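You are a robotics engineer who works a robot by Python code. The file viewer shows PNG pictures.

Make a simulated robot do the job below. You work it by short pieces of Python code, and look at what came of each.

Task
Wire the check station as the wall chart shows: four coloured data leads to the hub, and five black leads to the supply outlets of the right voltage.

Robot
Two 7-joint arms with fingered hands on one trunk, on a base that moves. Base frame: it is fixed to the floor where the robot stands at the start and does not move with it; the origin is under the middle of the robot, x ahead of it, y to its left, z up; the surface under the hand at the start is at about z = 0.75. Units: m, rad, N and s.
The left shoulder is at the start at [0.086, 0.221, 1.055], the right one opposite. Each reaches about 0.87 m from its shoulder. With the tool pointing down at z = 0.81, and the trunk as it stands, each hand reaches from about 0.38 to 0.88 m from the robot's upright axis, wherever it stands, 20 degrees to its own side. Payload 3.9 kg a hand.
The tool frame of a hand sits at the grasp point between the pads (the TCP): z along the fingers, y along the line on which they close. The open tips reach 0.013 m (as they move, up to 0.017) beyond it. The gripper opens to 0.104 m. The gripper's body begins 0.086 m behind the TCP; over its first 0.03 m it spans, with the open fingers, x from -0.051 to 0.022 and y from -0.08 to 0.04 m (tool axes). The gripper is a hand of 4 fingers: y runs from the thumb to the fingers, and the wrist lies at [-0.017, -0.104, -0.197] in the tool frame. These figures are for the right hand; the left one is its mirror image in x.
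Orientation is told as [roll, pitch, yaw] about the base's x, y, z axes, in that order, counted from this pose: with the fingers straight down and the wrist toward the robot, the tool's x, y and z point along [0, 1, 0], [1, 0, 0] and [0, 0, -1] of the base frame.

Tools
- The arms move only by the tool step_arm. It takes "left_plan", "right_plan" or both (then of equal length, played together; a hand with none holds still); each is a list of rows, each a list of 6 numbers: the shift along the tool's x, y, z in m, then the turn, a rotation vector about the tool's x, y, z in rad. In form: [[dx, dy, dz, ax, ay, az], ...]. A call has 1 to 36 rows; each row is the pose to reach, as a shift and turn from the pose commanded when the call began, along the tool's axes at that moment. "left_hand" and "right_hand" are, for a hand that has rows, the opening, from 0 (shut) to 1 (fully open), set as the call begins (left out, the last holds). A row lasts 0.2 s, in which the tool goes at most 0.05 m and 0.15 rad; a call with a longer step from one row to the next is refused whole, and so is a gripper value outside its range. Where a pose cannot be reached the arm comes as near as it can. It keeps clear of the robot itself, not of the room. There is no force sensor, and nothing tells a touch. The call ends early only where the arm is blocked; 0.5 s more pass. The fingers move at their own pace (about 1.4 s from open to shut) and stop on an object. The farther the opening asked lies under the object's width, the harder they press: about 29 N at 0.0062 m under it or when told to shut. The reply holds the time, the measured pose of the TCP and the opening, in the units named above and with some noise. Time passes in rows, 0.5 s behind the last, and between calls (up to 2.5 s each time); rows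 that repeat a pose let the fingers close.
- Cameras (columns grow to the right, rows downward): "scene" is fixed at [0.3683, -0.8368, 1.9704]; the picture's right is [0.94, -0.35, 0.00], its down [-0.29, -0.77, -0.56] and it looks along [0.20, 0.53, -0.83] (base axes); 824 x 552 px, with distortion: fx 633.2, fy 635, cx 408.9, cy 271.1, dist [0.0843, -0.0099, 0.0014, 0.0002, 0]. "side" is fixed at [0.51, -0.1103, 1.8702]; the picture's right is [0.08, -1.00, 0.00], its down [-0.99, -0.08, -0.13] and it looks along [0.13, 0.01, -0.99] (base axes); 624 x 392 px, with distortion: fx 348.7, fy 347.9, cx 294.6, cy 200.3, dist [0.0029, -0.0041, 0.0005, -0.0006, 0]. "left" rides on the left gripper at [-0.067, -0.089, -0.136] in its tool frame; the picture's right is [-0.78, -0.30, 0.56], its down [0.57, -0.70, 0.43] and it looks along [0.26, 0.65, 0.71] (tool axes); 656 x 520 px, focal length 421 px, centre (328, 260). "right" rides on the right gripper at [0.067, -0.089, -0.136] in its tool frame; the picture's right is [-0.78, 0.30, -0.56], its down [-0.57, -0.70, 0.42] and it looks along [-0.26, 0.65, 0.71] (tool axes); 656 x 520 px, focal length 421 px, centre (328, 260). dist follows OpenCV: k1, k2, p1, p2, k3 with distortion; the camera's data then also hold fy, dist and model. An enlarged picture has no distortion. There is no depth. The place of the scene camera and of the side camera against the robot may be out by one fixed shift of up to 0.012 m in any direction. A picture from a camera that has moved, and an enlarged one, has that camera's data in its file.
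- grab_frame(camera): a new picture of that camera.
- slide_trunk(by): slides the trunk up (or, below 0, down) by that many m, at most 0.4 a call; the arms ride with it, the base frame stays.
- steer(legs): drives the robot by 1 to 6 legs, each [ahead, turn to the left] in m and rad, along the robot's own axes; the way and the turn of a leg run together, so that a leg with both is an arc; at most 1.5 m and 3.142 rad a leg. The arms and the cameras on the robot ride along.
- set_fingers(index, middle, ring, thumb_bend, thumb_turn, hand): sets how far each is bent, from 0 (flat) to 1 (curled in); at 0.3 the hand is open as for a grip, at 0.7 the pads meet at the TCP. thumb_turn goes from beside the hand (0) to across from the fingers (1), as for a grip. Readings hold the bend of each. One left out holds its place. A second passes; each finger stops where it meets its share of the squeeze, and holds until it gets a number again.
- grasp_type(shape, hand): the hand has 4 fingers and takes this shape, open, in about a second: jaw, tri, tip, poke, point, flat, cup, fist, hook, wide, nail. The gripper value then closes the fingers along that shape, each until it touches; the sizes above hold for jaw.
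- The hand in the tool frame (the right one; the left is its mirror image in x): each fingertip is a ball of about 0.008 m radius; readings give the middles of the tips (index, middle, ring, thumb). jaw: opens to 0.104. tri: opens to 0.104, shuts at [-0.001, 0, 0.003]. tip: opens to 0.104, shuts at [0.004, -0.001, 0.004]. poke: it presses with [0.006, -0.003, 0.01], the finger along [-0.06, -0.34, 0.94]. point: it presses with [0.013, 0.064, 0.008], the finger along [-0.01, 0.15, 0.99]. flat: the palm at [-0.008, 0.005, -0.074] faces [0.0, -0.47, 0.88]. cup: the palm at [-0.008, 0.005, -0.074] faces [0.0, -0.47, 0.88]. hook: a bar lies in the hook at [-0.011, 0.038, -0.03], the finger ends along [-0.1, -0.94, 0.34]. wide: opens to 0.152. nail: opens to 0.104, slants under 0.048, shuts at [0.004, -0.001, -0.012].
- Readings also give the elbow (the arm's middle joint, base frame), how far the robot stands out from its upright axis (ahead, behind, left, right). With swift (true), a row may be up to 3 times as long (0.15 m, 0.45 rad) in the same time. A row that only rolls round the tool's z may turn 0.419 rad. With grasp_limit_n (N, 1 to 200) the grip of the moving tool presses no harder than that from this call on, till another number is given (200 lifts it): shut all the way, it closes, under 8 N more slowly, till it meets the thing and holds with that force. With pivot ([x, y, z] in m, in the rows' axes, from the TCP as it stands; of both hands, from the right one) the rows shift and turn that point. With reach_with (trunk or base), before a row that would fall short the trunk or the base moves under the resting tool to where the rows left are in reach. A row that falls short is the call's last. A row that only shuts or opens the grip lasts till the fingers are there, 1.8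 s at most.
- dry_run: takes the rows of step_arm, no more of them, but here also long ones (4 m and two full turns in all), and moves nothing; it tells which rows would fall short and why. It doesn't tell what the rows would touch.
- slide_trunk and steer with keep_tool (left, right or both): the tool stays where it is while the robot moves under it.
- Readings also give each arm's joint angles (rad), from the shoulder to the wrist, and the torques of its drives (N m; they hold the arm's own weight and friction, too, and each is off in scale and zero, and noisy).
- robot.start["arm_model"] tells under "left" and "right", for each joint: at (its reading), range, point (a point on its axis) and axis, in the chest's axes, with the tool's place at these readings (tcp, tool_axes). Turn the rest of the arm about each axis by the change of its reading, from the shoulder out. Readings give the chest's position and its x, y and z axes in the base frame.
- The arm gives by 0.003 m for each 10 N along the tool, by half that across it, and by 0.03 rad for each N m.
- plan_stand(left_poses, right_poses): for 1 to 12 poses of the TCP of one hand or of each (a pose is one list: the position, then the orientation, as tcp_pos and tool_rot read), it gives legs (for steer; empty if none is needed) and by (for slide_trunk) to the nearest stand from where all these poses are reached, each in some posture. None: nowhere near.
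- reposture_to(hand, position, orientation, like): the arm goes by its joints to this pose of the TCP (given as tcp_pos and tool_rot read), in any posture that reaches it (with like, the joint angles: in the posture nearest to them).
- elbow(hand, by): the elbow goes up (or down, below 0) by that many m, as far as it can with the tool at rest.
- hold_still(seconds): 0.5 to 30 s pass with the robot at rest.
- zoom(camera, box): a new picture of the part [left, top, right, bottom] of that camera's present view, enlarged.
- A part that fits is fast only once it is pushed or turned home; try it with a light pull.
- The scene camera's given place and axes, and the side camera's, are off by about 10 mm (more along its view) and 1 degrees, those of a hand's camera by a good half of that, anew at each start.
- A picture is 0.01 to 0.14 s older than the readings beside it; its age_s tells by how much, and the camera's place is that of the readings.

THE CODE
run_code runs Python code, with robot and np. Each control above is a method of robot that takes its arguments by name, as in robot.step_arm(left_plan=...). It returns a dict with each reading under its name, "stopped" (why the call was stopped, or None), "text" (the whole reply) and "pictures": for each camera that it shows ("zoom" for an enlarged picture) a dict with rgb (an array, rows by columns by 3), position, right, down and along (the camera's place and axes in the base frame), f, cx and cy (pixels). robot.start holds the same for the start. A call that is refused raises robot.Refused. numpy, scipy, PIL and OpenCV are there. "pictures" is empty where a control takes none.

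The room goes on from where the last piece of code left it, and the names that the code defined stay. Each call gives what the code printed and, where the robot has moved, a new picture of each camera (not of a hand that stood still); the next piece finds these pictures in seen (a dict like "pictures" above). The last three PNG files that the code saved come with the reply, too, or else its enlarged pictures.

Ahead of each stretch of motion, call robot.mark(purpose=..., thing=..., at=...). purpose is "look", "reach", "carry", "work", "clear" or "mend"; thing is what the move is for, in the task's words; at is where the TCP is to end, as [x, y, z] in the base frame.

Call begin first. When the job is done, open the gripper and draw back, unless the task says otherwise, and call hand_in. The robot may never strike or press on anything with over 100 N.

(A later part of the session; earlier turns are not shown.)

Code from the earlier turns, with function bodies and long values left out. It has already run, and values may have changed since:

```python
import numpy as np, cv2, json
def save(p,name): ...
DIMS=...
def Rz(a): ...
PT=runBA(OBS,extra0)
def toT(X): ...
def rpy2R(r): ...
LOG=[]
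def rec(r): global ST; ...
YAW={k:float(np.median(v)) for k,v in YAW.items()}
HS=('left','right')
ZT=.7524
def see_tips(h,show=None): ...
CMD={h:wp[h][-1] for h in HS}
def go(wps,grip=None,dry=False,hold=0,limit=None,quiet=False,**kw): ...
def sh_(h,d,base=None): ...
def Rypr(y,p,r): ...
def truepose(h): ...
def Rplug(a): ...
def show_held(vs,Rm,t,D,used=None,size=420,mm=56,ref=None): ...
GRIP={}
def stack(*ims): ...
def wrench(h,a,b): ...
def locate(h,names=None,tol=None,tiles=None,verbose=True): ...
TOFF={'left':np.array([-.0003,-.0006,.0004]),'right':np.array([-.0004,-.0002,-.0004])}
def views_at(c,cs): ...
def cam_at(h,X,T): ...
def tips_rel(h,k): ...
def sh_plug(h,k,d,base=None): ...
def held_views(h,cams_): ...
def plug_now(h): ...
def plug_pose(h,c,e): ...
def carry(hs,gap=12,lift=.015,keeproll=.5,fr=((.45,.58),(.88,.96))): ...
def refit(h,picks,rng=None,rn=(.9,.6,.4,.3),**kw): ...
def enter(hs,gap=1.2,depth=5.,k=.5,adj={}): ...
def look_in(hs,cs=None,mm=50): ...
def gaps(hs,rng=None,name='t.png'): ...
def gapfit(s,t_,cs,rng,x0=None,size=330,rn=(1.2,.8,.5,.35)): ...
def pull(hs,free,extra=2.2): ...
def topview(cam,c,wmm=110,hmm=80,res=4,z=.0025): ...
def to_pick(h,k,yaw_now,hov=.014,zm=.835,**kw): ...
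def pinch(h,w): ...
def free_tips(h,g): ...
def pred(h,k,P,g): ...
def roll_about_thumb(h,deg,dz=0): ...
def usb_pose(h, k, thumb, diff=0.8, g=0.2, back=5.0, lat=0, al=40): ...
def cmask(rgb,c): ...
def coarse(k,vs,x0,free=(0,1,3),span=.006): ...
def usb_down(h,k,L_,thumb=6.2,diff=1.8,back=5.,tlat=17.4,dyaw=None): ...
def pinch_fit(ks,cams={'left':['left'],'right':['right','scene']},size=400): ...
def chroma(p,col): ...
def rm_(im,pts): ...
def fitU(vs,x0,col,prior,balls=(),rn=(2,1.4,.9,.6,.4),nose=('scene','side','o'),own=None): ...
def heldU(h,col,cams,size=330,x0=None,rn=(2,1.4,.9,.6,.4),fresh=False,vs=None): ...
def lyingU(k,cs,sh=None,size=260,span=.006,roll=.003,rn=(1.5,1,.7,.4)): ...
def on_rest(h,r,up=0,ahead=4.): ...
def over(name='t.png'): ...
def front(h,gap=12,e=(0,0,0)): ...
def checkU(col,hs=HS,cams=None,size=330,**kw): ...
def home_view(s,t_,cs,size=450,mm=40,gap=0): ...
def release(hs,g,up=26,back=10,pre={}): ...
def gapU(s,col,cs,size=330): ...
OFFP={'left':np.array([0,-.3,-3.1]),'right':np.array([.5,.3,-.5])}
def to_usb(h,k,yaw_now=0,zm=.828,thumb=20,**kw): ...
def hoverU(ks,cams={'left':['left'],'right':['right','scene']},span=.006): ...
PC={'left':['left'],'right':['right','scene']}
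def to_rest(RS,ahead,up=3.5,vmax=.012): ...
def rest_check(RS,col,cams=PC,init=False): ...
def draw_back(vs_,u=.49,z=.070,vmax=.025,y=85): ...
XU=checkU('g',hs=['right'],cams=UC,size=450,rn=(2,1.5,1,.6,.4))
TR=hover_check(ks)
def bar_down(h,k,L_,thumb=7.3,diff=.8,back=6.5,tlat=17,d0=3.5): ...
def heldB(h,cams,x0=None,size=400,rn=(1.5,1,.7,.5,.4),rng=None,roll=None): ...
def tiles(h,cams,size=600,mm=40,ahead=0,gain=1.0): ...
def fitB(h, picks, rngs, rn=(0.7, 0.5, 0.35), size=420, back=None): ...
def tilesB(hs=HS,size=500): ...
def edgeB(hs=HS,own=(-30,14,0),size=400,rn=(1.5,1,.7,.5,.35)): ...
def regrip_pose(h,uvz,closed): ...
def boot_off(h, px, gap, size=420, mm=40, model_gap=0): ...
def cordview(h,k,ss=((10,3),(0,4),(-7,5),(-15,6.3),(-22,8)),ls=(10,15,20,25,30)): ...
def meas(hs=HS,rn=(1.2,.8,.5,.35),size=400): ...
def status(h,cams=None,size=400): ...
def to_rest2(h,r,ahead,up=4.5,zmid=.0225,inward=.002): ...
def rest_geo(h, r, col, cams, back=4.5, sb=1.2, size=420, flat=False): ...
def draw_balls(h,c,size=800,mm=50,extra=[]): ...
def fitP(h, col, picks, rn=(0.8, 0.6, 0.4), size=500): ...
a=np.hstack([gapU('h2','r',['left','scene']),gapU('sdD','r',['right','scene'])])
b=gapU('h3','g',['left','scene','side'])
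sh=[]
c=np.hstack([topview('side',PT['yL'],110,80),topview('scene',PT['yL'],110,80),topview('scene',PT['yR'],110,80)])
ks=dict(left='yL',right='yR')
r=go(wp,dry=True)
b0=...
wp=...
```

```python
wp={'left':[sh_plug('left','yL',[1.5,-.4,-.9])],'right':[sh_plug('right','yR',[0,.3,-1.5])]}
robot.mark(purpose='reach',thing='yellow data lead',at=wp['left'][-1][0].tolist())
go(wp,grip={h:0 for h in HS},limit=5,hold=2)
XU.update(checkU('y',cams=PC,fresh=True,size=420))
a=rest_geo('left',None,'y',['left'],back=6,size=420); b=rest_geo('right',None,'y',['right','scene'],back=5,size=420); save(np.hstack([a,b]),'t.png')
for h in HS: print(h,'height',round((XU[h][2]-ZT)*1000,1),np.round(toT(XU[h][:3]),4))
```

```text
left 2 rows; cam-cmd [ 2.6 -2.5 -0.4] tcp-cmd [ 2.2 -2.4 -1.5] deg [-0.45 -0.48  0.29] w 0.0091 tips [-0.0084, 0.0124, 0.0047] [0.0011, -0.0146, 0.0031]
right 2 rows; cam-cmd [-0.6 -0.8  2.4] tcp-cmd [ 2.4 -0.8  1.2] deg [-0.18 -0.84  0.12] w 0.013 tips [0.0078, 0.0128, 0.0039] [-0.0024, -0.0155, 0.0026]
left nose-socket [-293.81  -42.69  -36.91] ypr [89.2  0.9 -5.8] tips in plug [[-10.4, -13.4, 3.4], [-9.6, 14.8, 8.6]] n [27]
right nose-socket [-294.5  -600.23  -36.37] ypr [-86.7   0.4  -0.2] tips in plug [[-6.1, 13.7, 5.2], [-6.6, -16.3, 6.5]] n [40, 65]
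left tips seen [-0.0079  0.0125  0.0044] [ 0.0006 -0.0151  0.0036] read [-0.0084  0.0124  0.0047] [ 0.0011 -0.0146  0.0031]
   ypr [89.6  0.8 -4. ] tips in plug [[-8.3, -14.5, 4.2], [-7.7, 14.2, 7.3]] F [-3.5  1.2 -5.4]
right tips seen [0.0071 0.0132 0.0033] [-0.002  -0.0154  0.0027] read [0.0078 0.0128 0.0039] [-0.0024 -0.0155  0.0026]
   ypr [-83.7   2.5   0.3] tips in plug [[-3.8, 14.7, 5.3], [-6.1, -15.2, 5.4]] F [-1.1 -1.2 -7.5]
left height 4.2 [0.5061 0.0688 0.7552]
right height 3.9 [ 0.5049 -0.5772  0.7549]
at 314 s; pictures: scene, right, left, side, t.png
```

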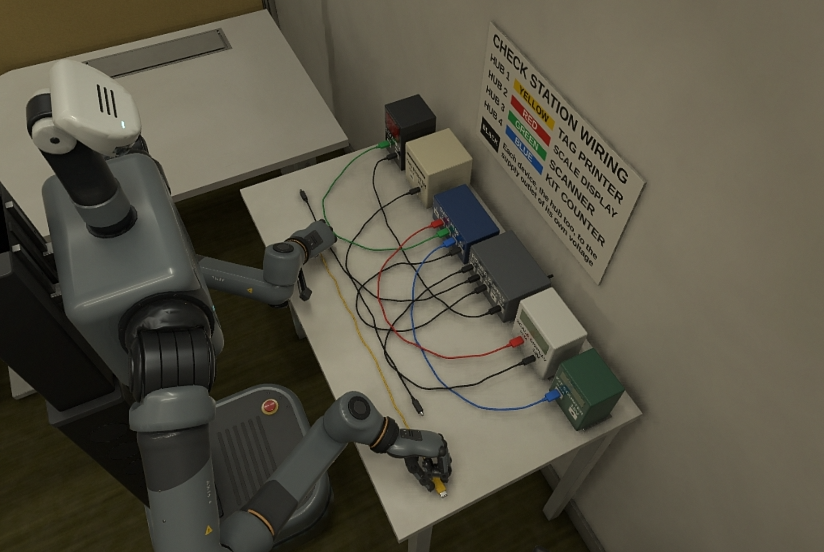

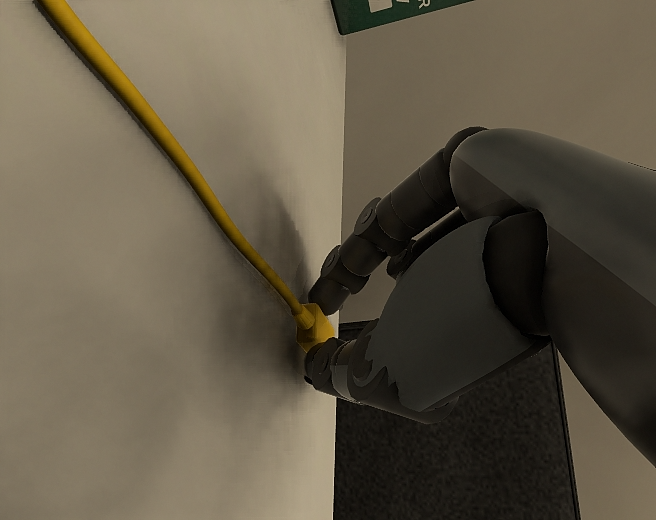

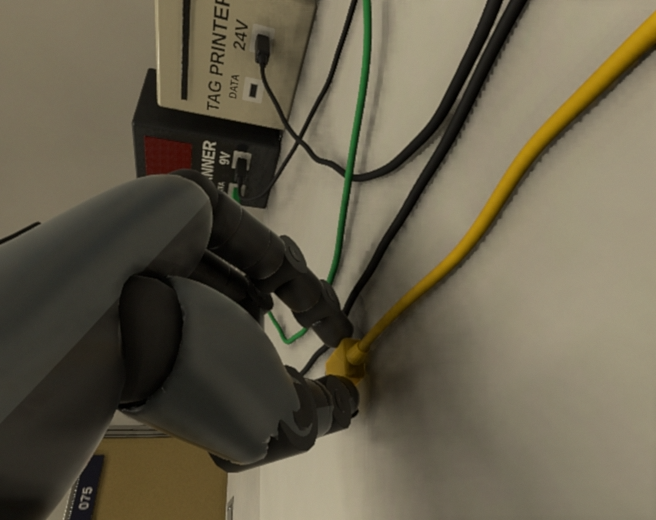

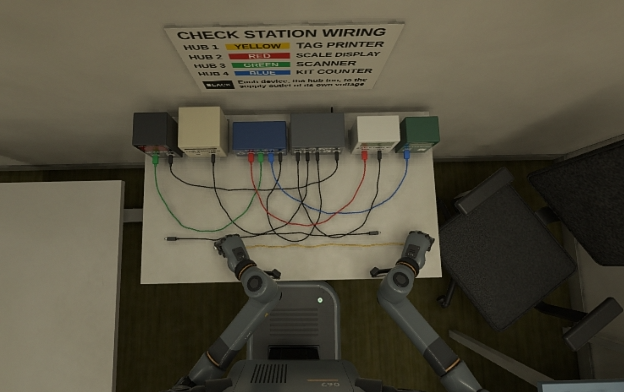

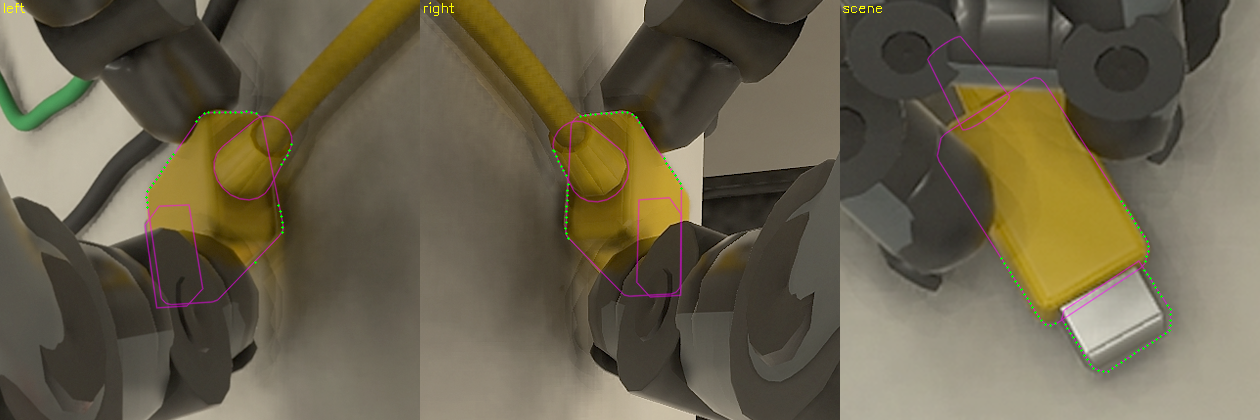

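```python
for h in HS:
    for r in LOG:
        if r['clock'] in (266.5,168.0,108.8,123.8) or r['clock']>312.5 or (284<r['clock']<286):
            X=np.array(r[h+'_tcp_pos']); T=rpy2R(r[h+'_tool_rot']); tp=np.array(r[h+'_fingertips'])[[0,3]]; W=tp@T.T+X
            if W[:,2].min()-ZT<.016: print(h,r['clock'],'up',np.round(T[2],3),'tips h',np.round((W[:,2]-ZT)*1000,1),'w',r[h+'_width'],np.round(tp*1000,1).tolist())
    X,T=truepose(h); tp=np.array(see_tips(h))@T.T+X; print(h,'seen heights',np.round((tp[:,2]-ZT)*1000,1))
x=XU['left'].copy(); x[2]=ZT+.00435; x[4:]=0
save(np.hstack([show_held(views_at(x[:3],['left']),Rplug(x[3:]),x[:3],DIMS['U'],size=700,mm=45)]),'t.png')
```

```text
left 108.8 up [ 0.607  0.202 -0.769] tips h [7.9 9.5] w 0.0125 [[-7.9, 11.6, 3.7], [2.2, -13.4, 3.1]]
left 168.0 up [ 0.615  0.179 -0.768] tips h [7.6 9.7] w 0.01 [[-7.7, 12.5, 5.1], [0.8, -13.8, 3.0]]
left 266.5 up [ 0.622  0.153 -0.768] tips h [7.  9.6] w 0.0126 [[-8.9, 14.7, 4.1], [1.1, -13.1, 3.2]]
left 313.7 up [ 0.613  0.174 -0.771] tips h [ 7.8 10.2] w 0.0091 [[-8.4, 12.4, 4.7], [1.1, -14.6, 3.1]]
left tips seen [-0.0079  0.0125  0.0044] [ 0.0006 -0.0151  0.0036] read [-0.0084  0.0124  0.0047] [ 0.0011 -0.0146  0.0031]
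left seen heights [ 9.5 10.6]
right 108.8 up [-0.609  0.18  -0.772] tips h [ 9.1 11.8] w 0.0105 [[7.3, 13.2, 4.3], [-2.1, -13.0, 2.2]]
right 123.8 up [-0.621  0.172 -0.765] tips h [ 9.3 11.7] w 0.0129 [[8.3, 15.0, 4.5], [-0.7, -12.5, 2.5]]
right 168.0 up [-0.611  0.197 -0.767] tips h [ 8.6 10.4] w 0.0124 [[7.7, 12.6, 4.4], [-2.0, -15.3, 2.6]]
right 266.5 up [-0.623  0.152 -0.767] tips h [ 7.9 10.6] w 0.0149 [[8.0, 14.4, 4.7], [0.0, -14.4, 2.0]]
right 284.6 up [-0.614  0.2   -0.764] tips h [ 7.9 10.4] w 0.0083 [[7.9, 14.2, 5.2], [-2.5, -13.2, 3.2]]
right 313.7 up [-0.611  0.207 -0.764] tips h [7.7 9.1] w 0.013 [[7.8, 12.8, 3.9], [-2.4, -15.5, 2.6]]
right tips seen [0.0071 0.0132 0.0033] [-0.002  -0.0154  0.0027] read [0.0078 0.0128 0.0039] [-0.0024 -0.0155  0.0026]
right seen heights [9.5 9.5]
at 314 s; pictures: t.png
```

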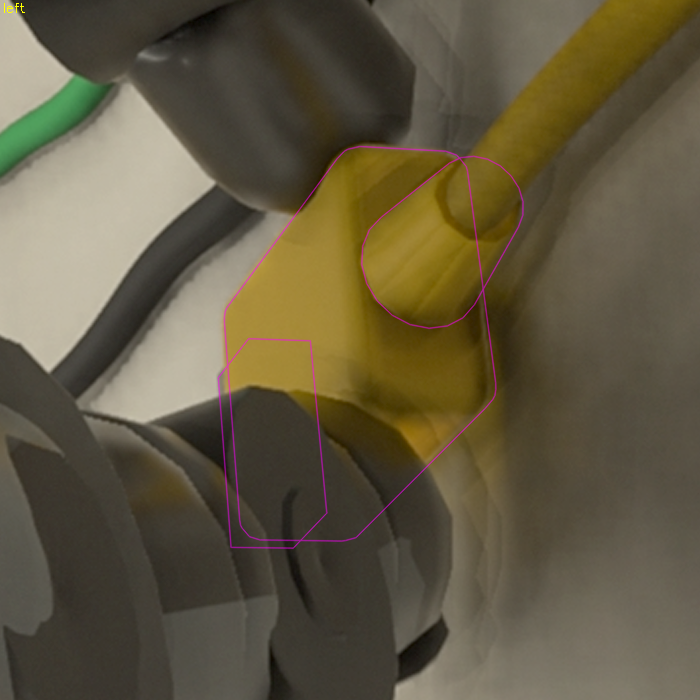

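```python
X,T=truepose('left'); GRIP['left']=(T.T@Rplug(x[3:]),T.T@(x[:3]-X),'U')
cl,el=plug_now('left'); cr,er=plug_now('right')
wp={'left':[plug_pose('left',[cl[0],cl[1]-.001,ZT+.009],el),plug_pose('left',[cl[0]+.002,cl[1],ZT+.017],el)],
    'right':[plug_pose('right',[cr[0],cr[1]+.002,ZT+.009],er),plug_pose('right',[cr[0]+.002,cr[1]+.014,ZT+.017],er)]}
robot.mark(purpose='carry',thing='yellow data lead',at=on_rest('left','k5L',4,ahead=-1)[0].tolist())
go(wp,vmax=.006,ease=False)
for h in HS: locate(h,verbose=False)
a=rest_geo('left',None,'y',['left'],back=7.5,size=420); b=rest_geo('right',None,'y',['right','scene'],back=5,size=420); save(np.hstack([a,b]),'t.png')
for h in HS: print(h,'height',round((XU[h][2]-ZT)*1000,1),np.round(toT(XU[h][:3]),4))
```

```text
left 4 rows; cam-cmd [-0.   1.4 -4.4] tcp-cmd [-0.5 -1.2 -5.2] deg [-0.34  0.2  -0.04] w 0.0088 tips [-0.0079, 0.0115, 0.0044] [0.0009, -0.0156, 0.003]
right 4 rows; cam-cmd [-1.2  1.5 -1.8] tcp-cmd [ 0.4  0.7 -1.5] deg [-0.06 -0.34  0.07] w 0.013 tips [0.0088, 0.0119, 0.0035] [-0.0004, -0.0159, 0.0035]
left tips seen [-0.0084  0.0109  0.005 ] [ 0.0003 -0.0166  0.0038] read [-0.0079  0.0115  0.0044] [ 0.0009 -0.0156  0.003 ]
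   ypr [89.5 -0.5 -1.4] tips in plug [[-8.0, -13.9, 3.8], [-7.5, 14.9, 6.0]] F [0.4 0.  0.2]
right tips seen [0.0073 0.0121 0.0027] [-0.0015 -0.0163  0.0032] read [0.0088 0.0119 0.0035] [-0.0004 -0.0159  0.0035]
   ypr [-86.2   1.2   3.9] tips in plug [[-4.4, 15.0, 4.7], [-4.9, -14.8, 5.7]] F [-0.7  0.5  1.1]
left height 15.9 [0.507  0.0687 0.7668]
right height 15.8 [ 0.5049 -0.5619  0.7668]
at 315 s; pictures: scene, right, left, side, t.png
```

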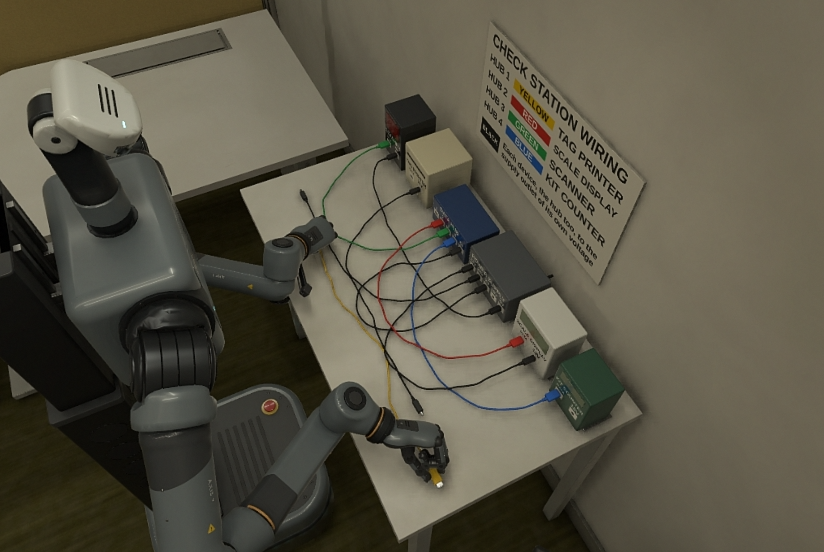

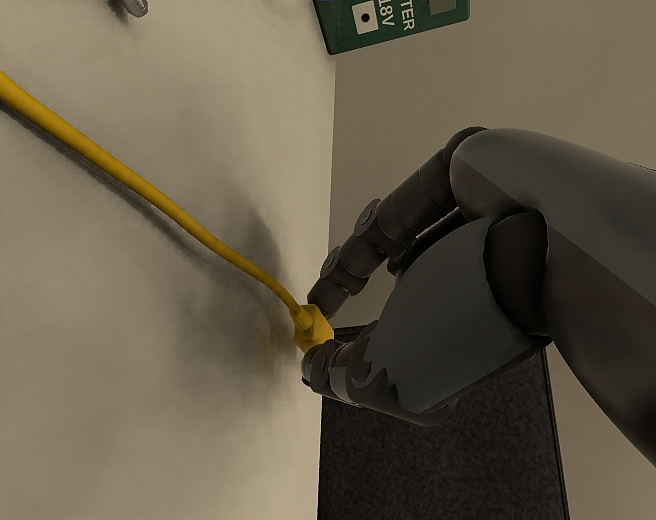

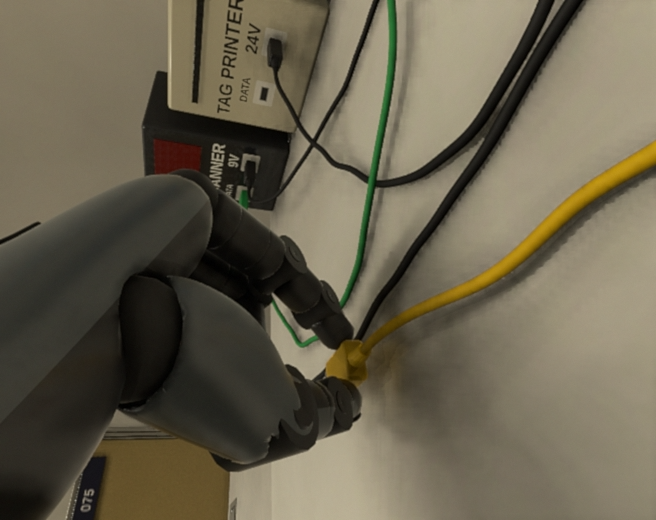

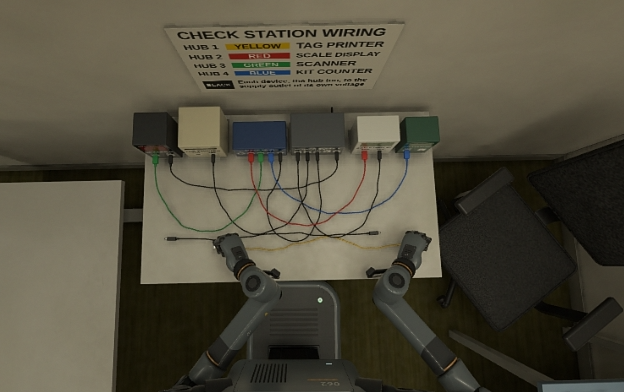

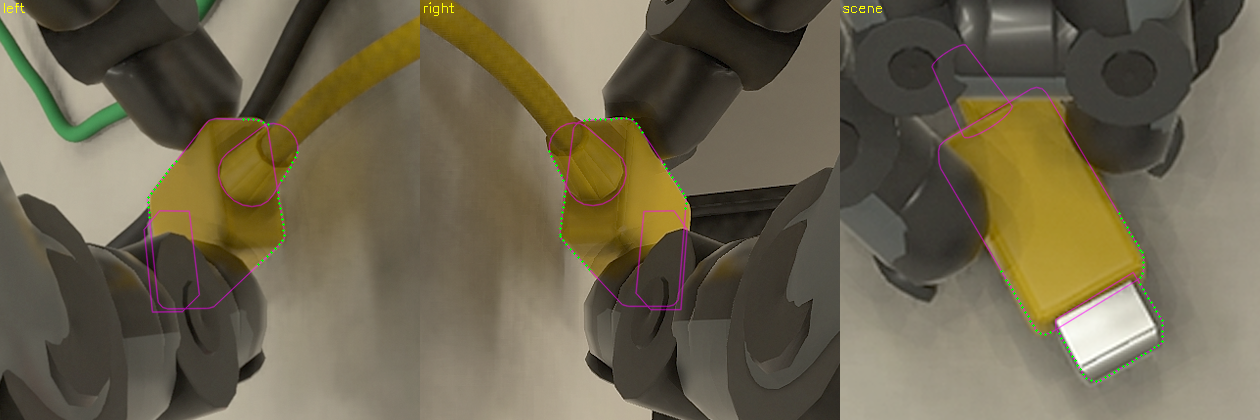

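```python
RS={'left':'k5L','right':'k5R'}
P_={'left':[([.517,.105,ZT+.024],[89.5,0,-1]),([.533,.192,ZT+.0245],[89.5,0,0])],'right':[([.516,-.524,ZT+.024],[-86.5,.5,3]),([.537,-.439,ZT+.0245],[-87,0,2])]}
wp={h:[plug_pose(h,c,np.array(e,float)) for c,e in P_[h]] for h in HS}
wp['left'].append(on_rest('left','k5L',4.5,ahead=-2)); wp['right'].append(on_rest('right','k5R',4.5,ahead=-5.5))
r=go(wp,dry=True,vmax=.02)
if 'every row' in r['text']:
    go(wp,vmax=.02)
    for h in HS: locate(h,verbose=False)
    a=rest_geo('left','k5L','y',['left'],back=7.5,size=480); b=rest_geo('right','k5R','y',['right','scene'],back=5,size=480); save(np.hstack([a,b]),'t.png')
```

```text
9 rows; every row is in reach
left 9 rows; cam-cmd [ 0.9  0.6 -4. ] tcp-cmd [ 0.3  0.1 -5.7] deg [-0.12 -0.37  0.41] w 0.0088 tips [-0.0079, 0.0115, 0.0044] [0.0009, -0.0156, 0.003]
right 9 rows; cam-cmd [ 1.4 -1.5 -2.5] tcp-cmd [ 1.2 -0.3 -3.1] deg [-0.15 -0.23  0.3 ] w 0.013 tips [0.0088, 0.0119, 0.0035] [-0.0004, -0.0159, 0.0035]
left tips seen [-0.0077  0.0117  0.0042] [ 0.0002 -0.0165  0.0038] read [-0.0079  0.0115  0.0044] [ 0.0009 -0.0156  0.003 ]
left on rest (fwd,left) [-0.6 -0.6] above 2.6
   ypr [88.2  0.7 -3.4] tips in plug [[-7.5, -14.7, 4.6], [-8.1, 14.5, 7.3]] F [ 4.3  6.4 -2.1]
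right tips seen [0.0073 0.0121 0.0027] [-0.0016 -0.0164  0.0032] read [0.0088 0.0119 0.0035] [-0.0004 -0.0159  0.0035]
right on rest (fwd,left) [-3.6  0.3] above 2.8
   ypr [-90.5  -1.6  -1. ] tips in plug [[-5.5, 15.0, 5.0], [-4.0, -14.8, 5.3]] F [-3.2  7.7  5. ]
at 317 s; pictures: scene, right, left, side, t.png
```

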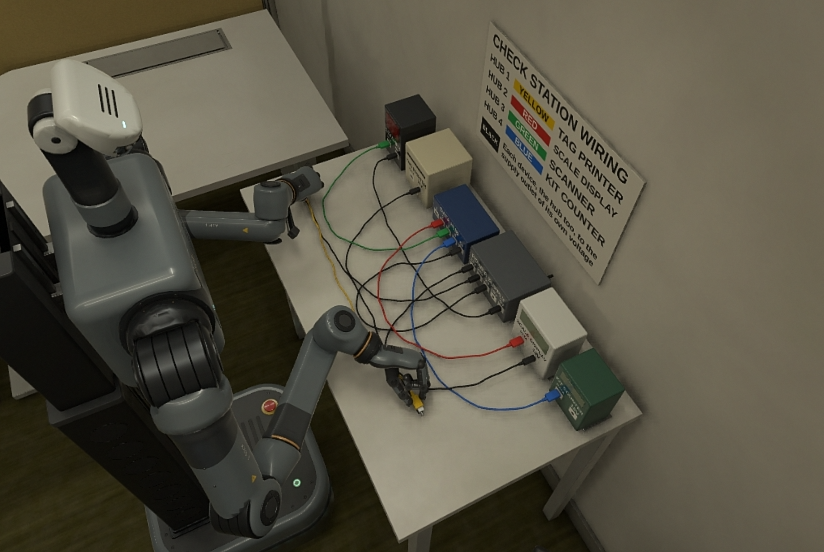

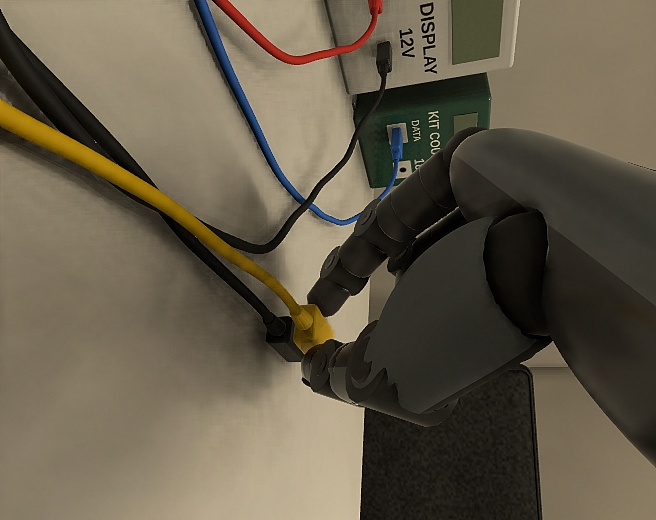

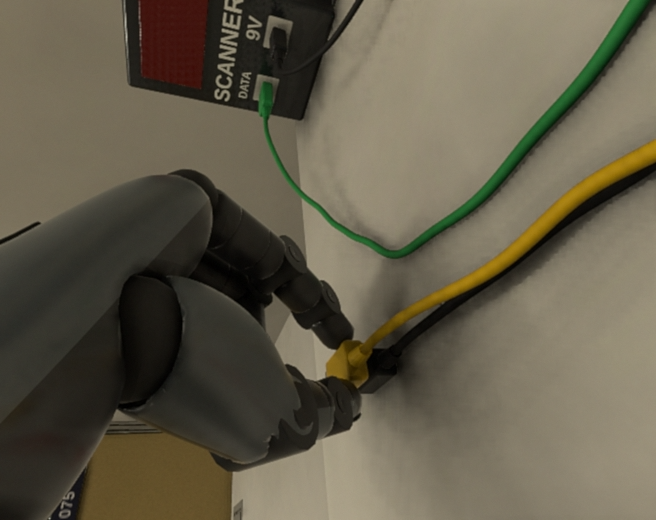

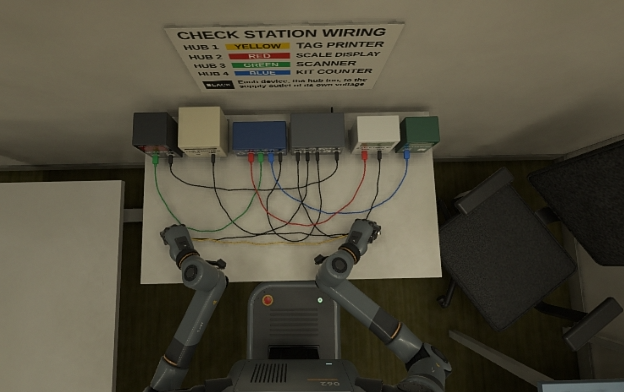

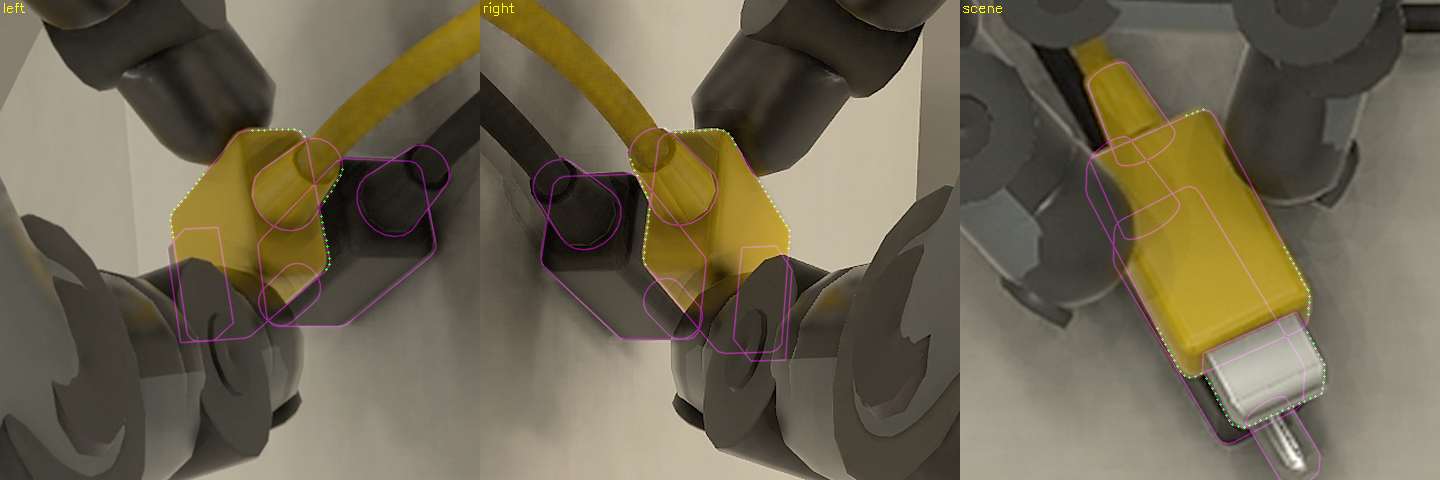

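```python
w1={'left':[sh_plug('left','k5L',[0,.4,-3.3])],'right':[sh_plug('right','k5R',[0,-.3,-4.4])]}
w2={'left':[sh_('left',[0,0,-4.7],w1['left'][0])],'right':[sh_('right',[0,0,-5.0],w1['right'][0])]}
robot.mark(purpose='reach',thing='yellow data lead',at=w2['left'][0][0].tolist())
go(w1,vmax=.003,ease=False)
go(w2,vmax=.002,ease=False,limit=2)
for h in HS: locate(h,verbose=False)
a=rest_geo('left','k5L','y',['left'],back=7.5,size=480,flat=True); b=rest_geo('right','k5R','y',['right','scene'],back=5,size=480,flat=True); save(np.hstack([a,b]),'t.png')
```

```text
left 2 rows; cam-cmd [ 0.4  0.6 -3.8] tcp-cmd [-1.3 -0.1 -5.8] deg [-0.24  0.04  0.37] w 0.0088 tips [-0.0079, 0.0115, 0.0044] [0.0009, -0.0156, 0.003]
right 2 rows; cam-cmd [ 0.2 -1.5 -1.2] tcp-cmd [ 0.7  0.  -1. ] deg [-0.09 -0.36  0.34] w 0.0131 tips [0.0088, 0.0119, 0.0035] [-0.002, -0.0157, 0.003]
left 3 rows; cam-cmd [ 0.6 -0.7 -4. ] tcp-cmd [ 1.5  0.  -3.9] deg [-0.36 -0.02  0.34] w 0.0082 tips [-0.0081, 0.0121, 0.0052] [0.0014, -0.0159, 0.0034]
right 3 rows; cam-cmd [ 0.2 -0.6 -2.7] tcp-cmd [-0.  -1.1 -2.1] deg [-0.14 -0.38  0.38] w 0.0125 tips [0.0088, 0.0119, 0.0035] [-0.0022, -0.0145, 0.0033]
left tips seen [-0.0076  0.0123  0.0049] [ 0.0015 -0.0155  0.0032] read [-0.0081  0.0121  0.0052] [ 0.0014 -0.0159  0.0034]
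left on rest (fwd,left) [-0.4 -0.8] above -0.1
   ypr [87.2  0.  -1.5] tips in plug [[-7.3, -14.5, 0.4], [-8.1, 14.5, 4.0]] F [ 5.   7.  -5.1]
right tips seen [0.009  0.0114 0.0039] [-0.0022 -0.0152  0.0037] read [0.0088 0.0119 0.0035] [-0.0022 -0.0145  0.0033]
right on rest (fwd,left) [-3.8 -0.4] above -0.5
   ypr [-89.   -0.3  -1. ] tips in plug [[-6.0, 14.3, -3.7], [-3.6, -14.4, -1.0]] F [-2.9  7.4  3.3]
at 319 s; pictures: scene, right, left, side, t.png
```

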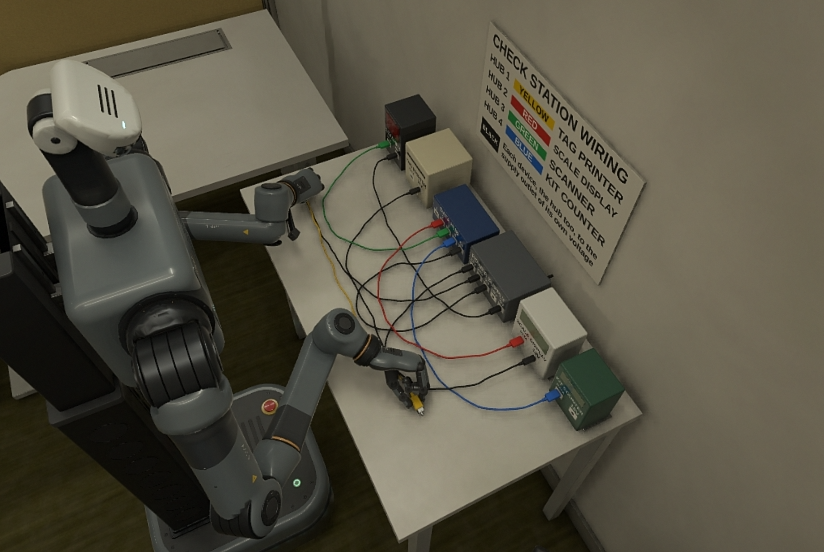

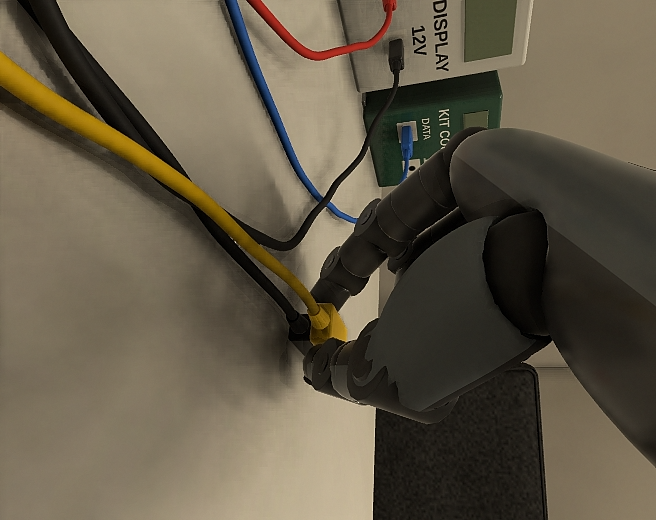

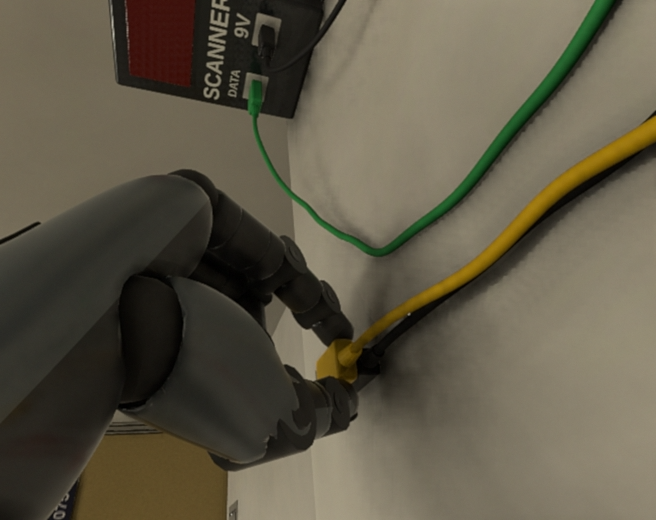

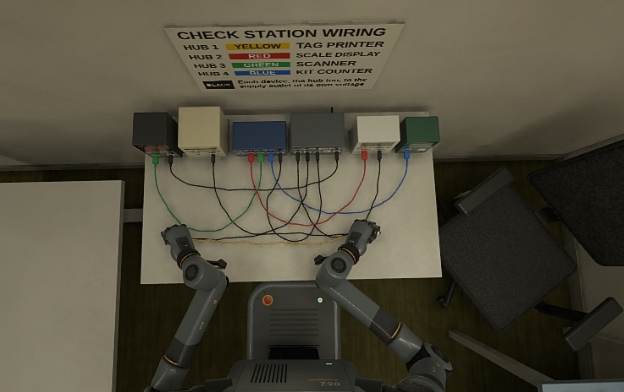

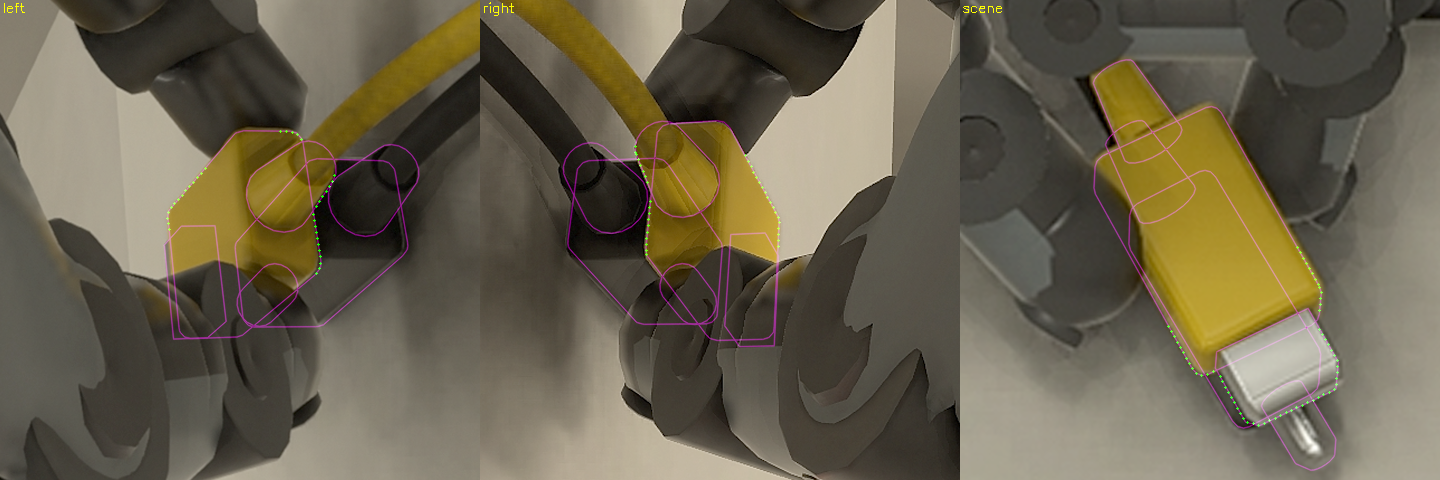

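```python
X,T=CMD['left']; ti=np.array(ST['left_fingertips'][0]); m=X+T@ti; Rk=Rz(YAW['k5L']); T2=Rk@Rypr(0,0,np.radians(-4.0))@Rk.T@T
w=(m-T2@ti+[0,0,-.0013],T2)
robot.mark(purpose='reach',thing='yellow data lead',at=w[0].tolist())
go({'left':[w]},vmax=.002,wmax=.035,ease=False)
locate('left',verbose=False); a=rest_geo('left','k5L','y',['left'],back=7.5,size=400,flat=True)
X,T=truepose('left'); x=XU['left']; tp=(np.array(ST['left_fingertips'])[[0,3]]+TOFF['left'])@T.T+X; l=(tp-x[:3])@Rplug(x[3:])*1000; print(np.round(l,1))
if np.abs(l[:,2]).max()<2.8:
    go({h:[CMD[h]] for h in HS},limit=22,hold=1)
    for h in HS: locate(h,verbose=False)
    a=np.hstack([a,rest_geo('left','k5L','y',['left'],back=7.5,size=400,flat=True),rest_geo('right','k5R','y',['right','scene'],back=5,size=400,flat=True)])
save(a,'t.png'); over('o.png')
```

```text
left 3 rows; cam-cmd [-0.4  0.5 -2. ] tcp-cmd [-1.3  0.4 -3.7] deg [-0.37 -0.19  0.36] w 0.0095 tips [-0.0081, 0.0121, 0.0052] [0.0017, -0.0151, 0.0033]
left tips seen [-0.0077  0.0129  0.0045] [ 0.0014 -0.0151  0.0034] read [-0.0081  0.0121  0.0052] [ 0.0017 -0.0151  0.0033]
left on rest (fwd,left) [-0.4 -0. ] above -0.6
   ypr [87.8 -0.3 -1.3] tips in plug [[-7.6, -14.7, 0.6], [-7.7, 14.7, 1.5]] F [ 5.3  7.7 -5.7]
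[[ -7.7 -13.6  -0.9]
 [ -7.7  15.3   1.1]]
left 2 rows; cam-cmd [-0.4  1.  -2.3] tcp-cmd [-1.3  0.9 -4.2] deg [-0.29 -0.15  0.4 ] w 0.0085 tips [-0.0079, 0.0106, 0.0045] [0.0029, -0.0136, 0.0021]
right 2 rows; cam-cmd [ 0.3 -0.6 -2.8] tcp-cmd [ 0.1 -1.  -2.3] deg [-0.08 -0.38  0.39] w 0.0116 tips [0.008, 0.0109, 0.0036] [-0.0031, -0.0132, 0.0022]
left tips seen [-0.0078  0.0118  0.0037] [ 0.0039 -0.0141  0.0018] read [-0.0079  0.0106  0.0045] [ 0.0029 -0.0136  0.0021]
left on rest (fwd,left) [-0.2 -0. ] above -0.4
   ypr [86.2 -0.2 -1.5] tips in plug [[-7.7, -13.9, 0.5], [-6.7, 14.4, 4.1]] F [ 4.2  5.8 -3.8]
right tips seen [0.0084 0.0105 0.0041] [-0.0036 -0.0139  0.0023] read [0.008  0.0109 0.0036] [-0.0031 -0.0132  0.0022]
right on rest (fwd,left) [-3.7  0.4] above 0.2
   ypr [-84.1  -0.2  -7.5] tips in plug [[-4.7, 13.5, -2.9], [-4.7, -13.7, -1.3]] F [-3.   6.7  4.5]
at 321 s; pictures: scene, left, side, t.png, o.png
```

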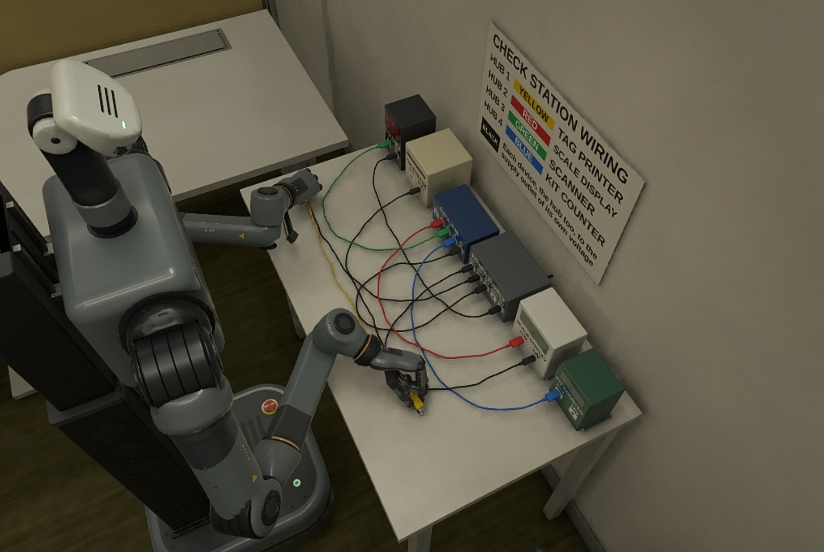

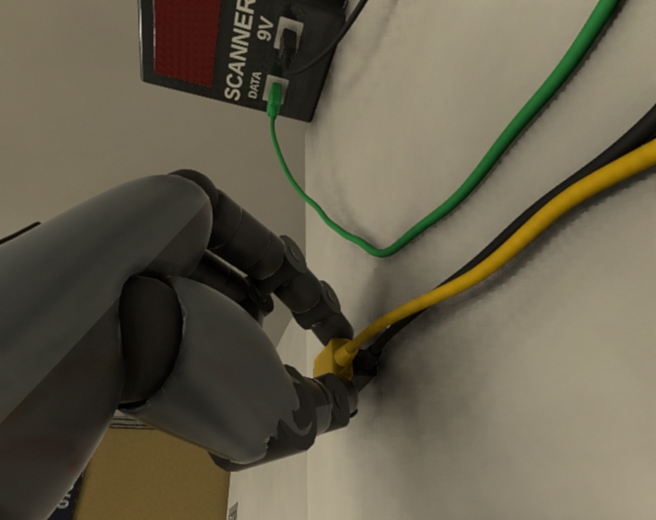

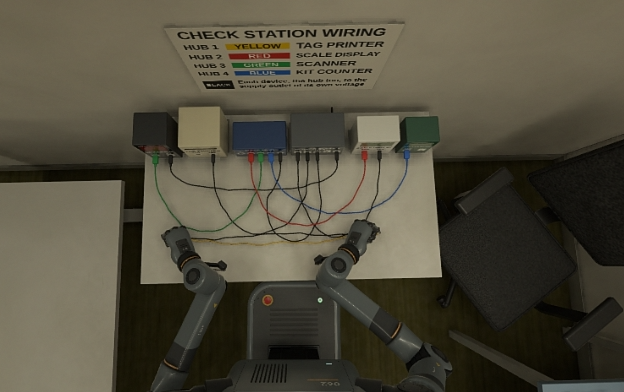

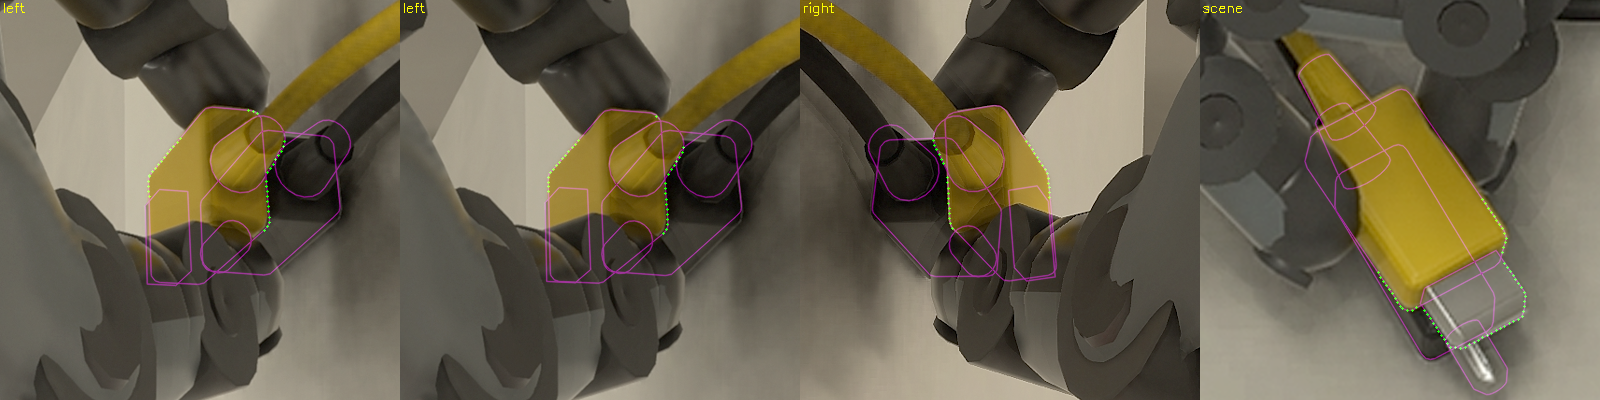

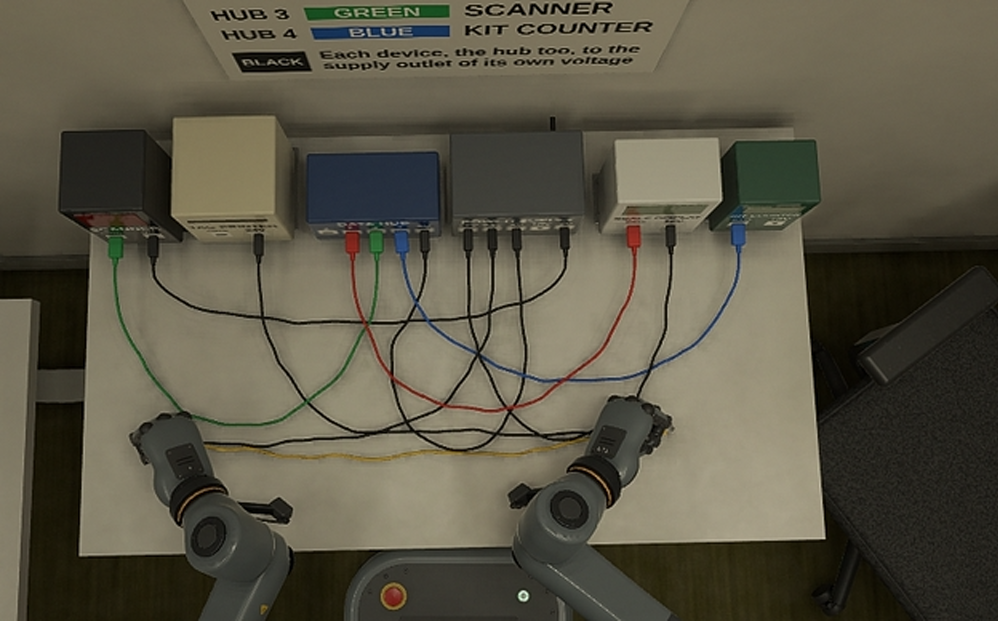

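```python
cl,el=plug_now('left'); cr,er=plug_now('right')
wp={'left':[plug_pose('left',[cl[0],cl[1]-.001,ZT+.026],el),plug_pose('left',[cl[0]-.008,cl[1]-.006,ZT+.060],[82,0,-1])],
    'right':[plug_pose('right',[cr[0],cr[1]+.001,ZT+.026],er),plug_pose('right',[cr[0]-.012,cr[1]+.006,ZT+.060],[-80,0,-5])]}
robot.mark(purpose='carry',thing='yellow data lead',at=front('left',10)[0].tolist())
go(wp,vmax=.016,ease=False)
for h in HS: locate(h,verbose=False)
a=rest_geo('left',None,'y',['left'],back=7.5,size=480); b=rest_geo('right',None,'y',['right','scene'],back=5,size=480); save(np.hstack([a,b]),'t.png'); over('o.png')
```

```text
left 4 rows; cam-cmd [ 0.6  0.9 -3.5] tcp-cmd [-0.9 -1.5 -4. ] deg [-0.32  0.24  0.14] w 0.0098 tips [-0.0079, 0.0106, 0.0045] [0.0012, -0.015, 0.0023]
right 4 rows; cam-cmd [-1.2 -0.  -1.2] tcp-cmd [-0.7 -1.1 -1.5] deg [-0.31 -0.35  0.17] w 0.0116 tips [0.008, 0.0109, 0.0036] [-0.0031, -0.0132, 0.0022]
left tips seen [-0.0077  0.0118  0.0037] [ 0.0001 -0.0153  0.003 ] read [-0.0079  0.0106  0.0045] [ 0.0012 -0.015   0.0023]
   ypr [84.7  0.7 -0. ] tips in plug [[-7.5, -14.1, 0.8], [-7.7, 14.1, 0.4]] F [ 5.5  7.3 -2.9]
right tips seen [0.0082 0.0103 0.0041] [-0.0036 -0.0139  0.0024] read [0.008  0.0109 0.0036] [-0.0031 -0.0132  0.0022]
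   ypr [-80.1  -0.9  -2.8] tips in plug [[-4.9, 13.3, -3.3], [-4.8, -13.6, -0.9]] F [-3.8  6.7  4.4]
at 323 s; pictures: scene, right, left, side, t.png, o.png
```

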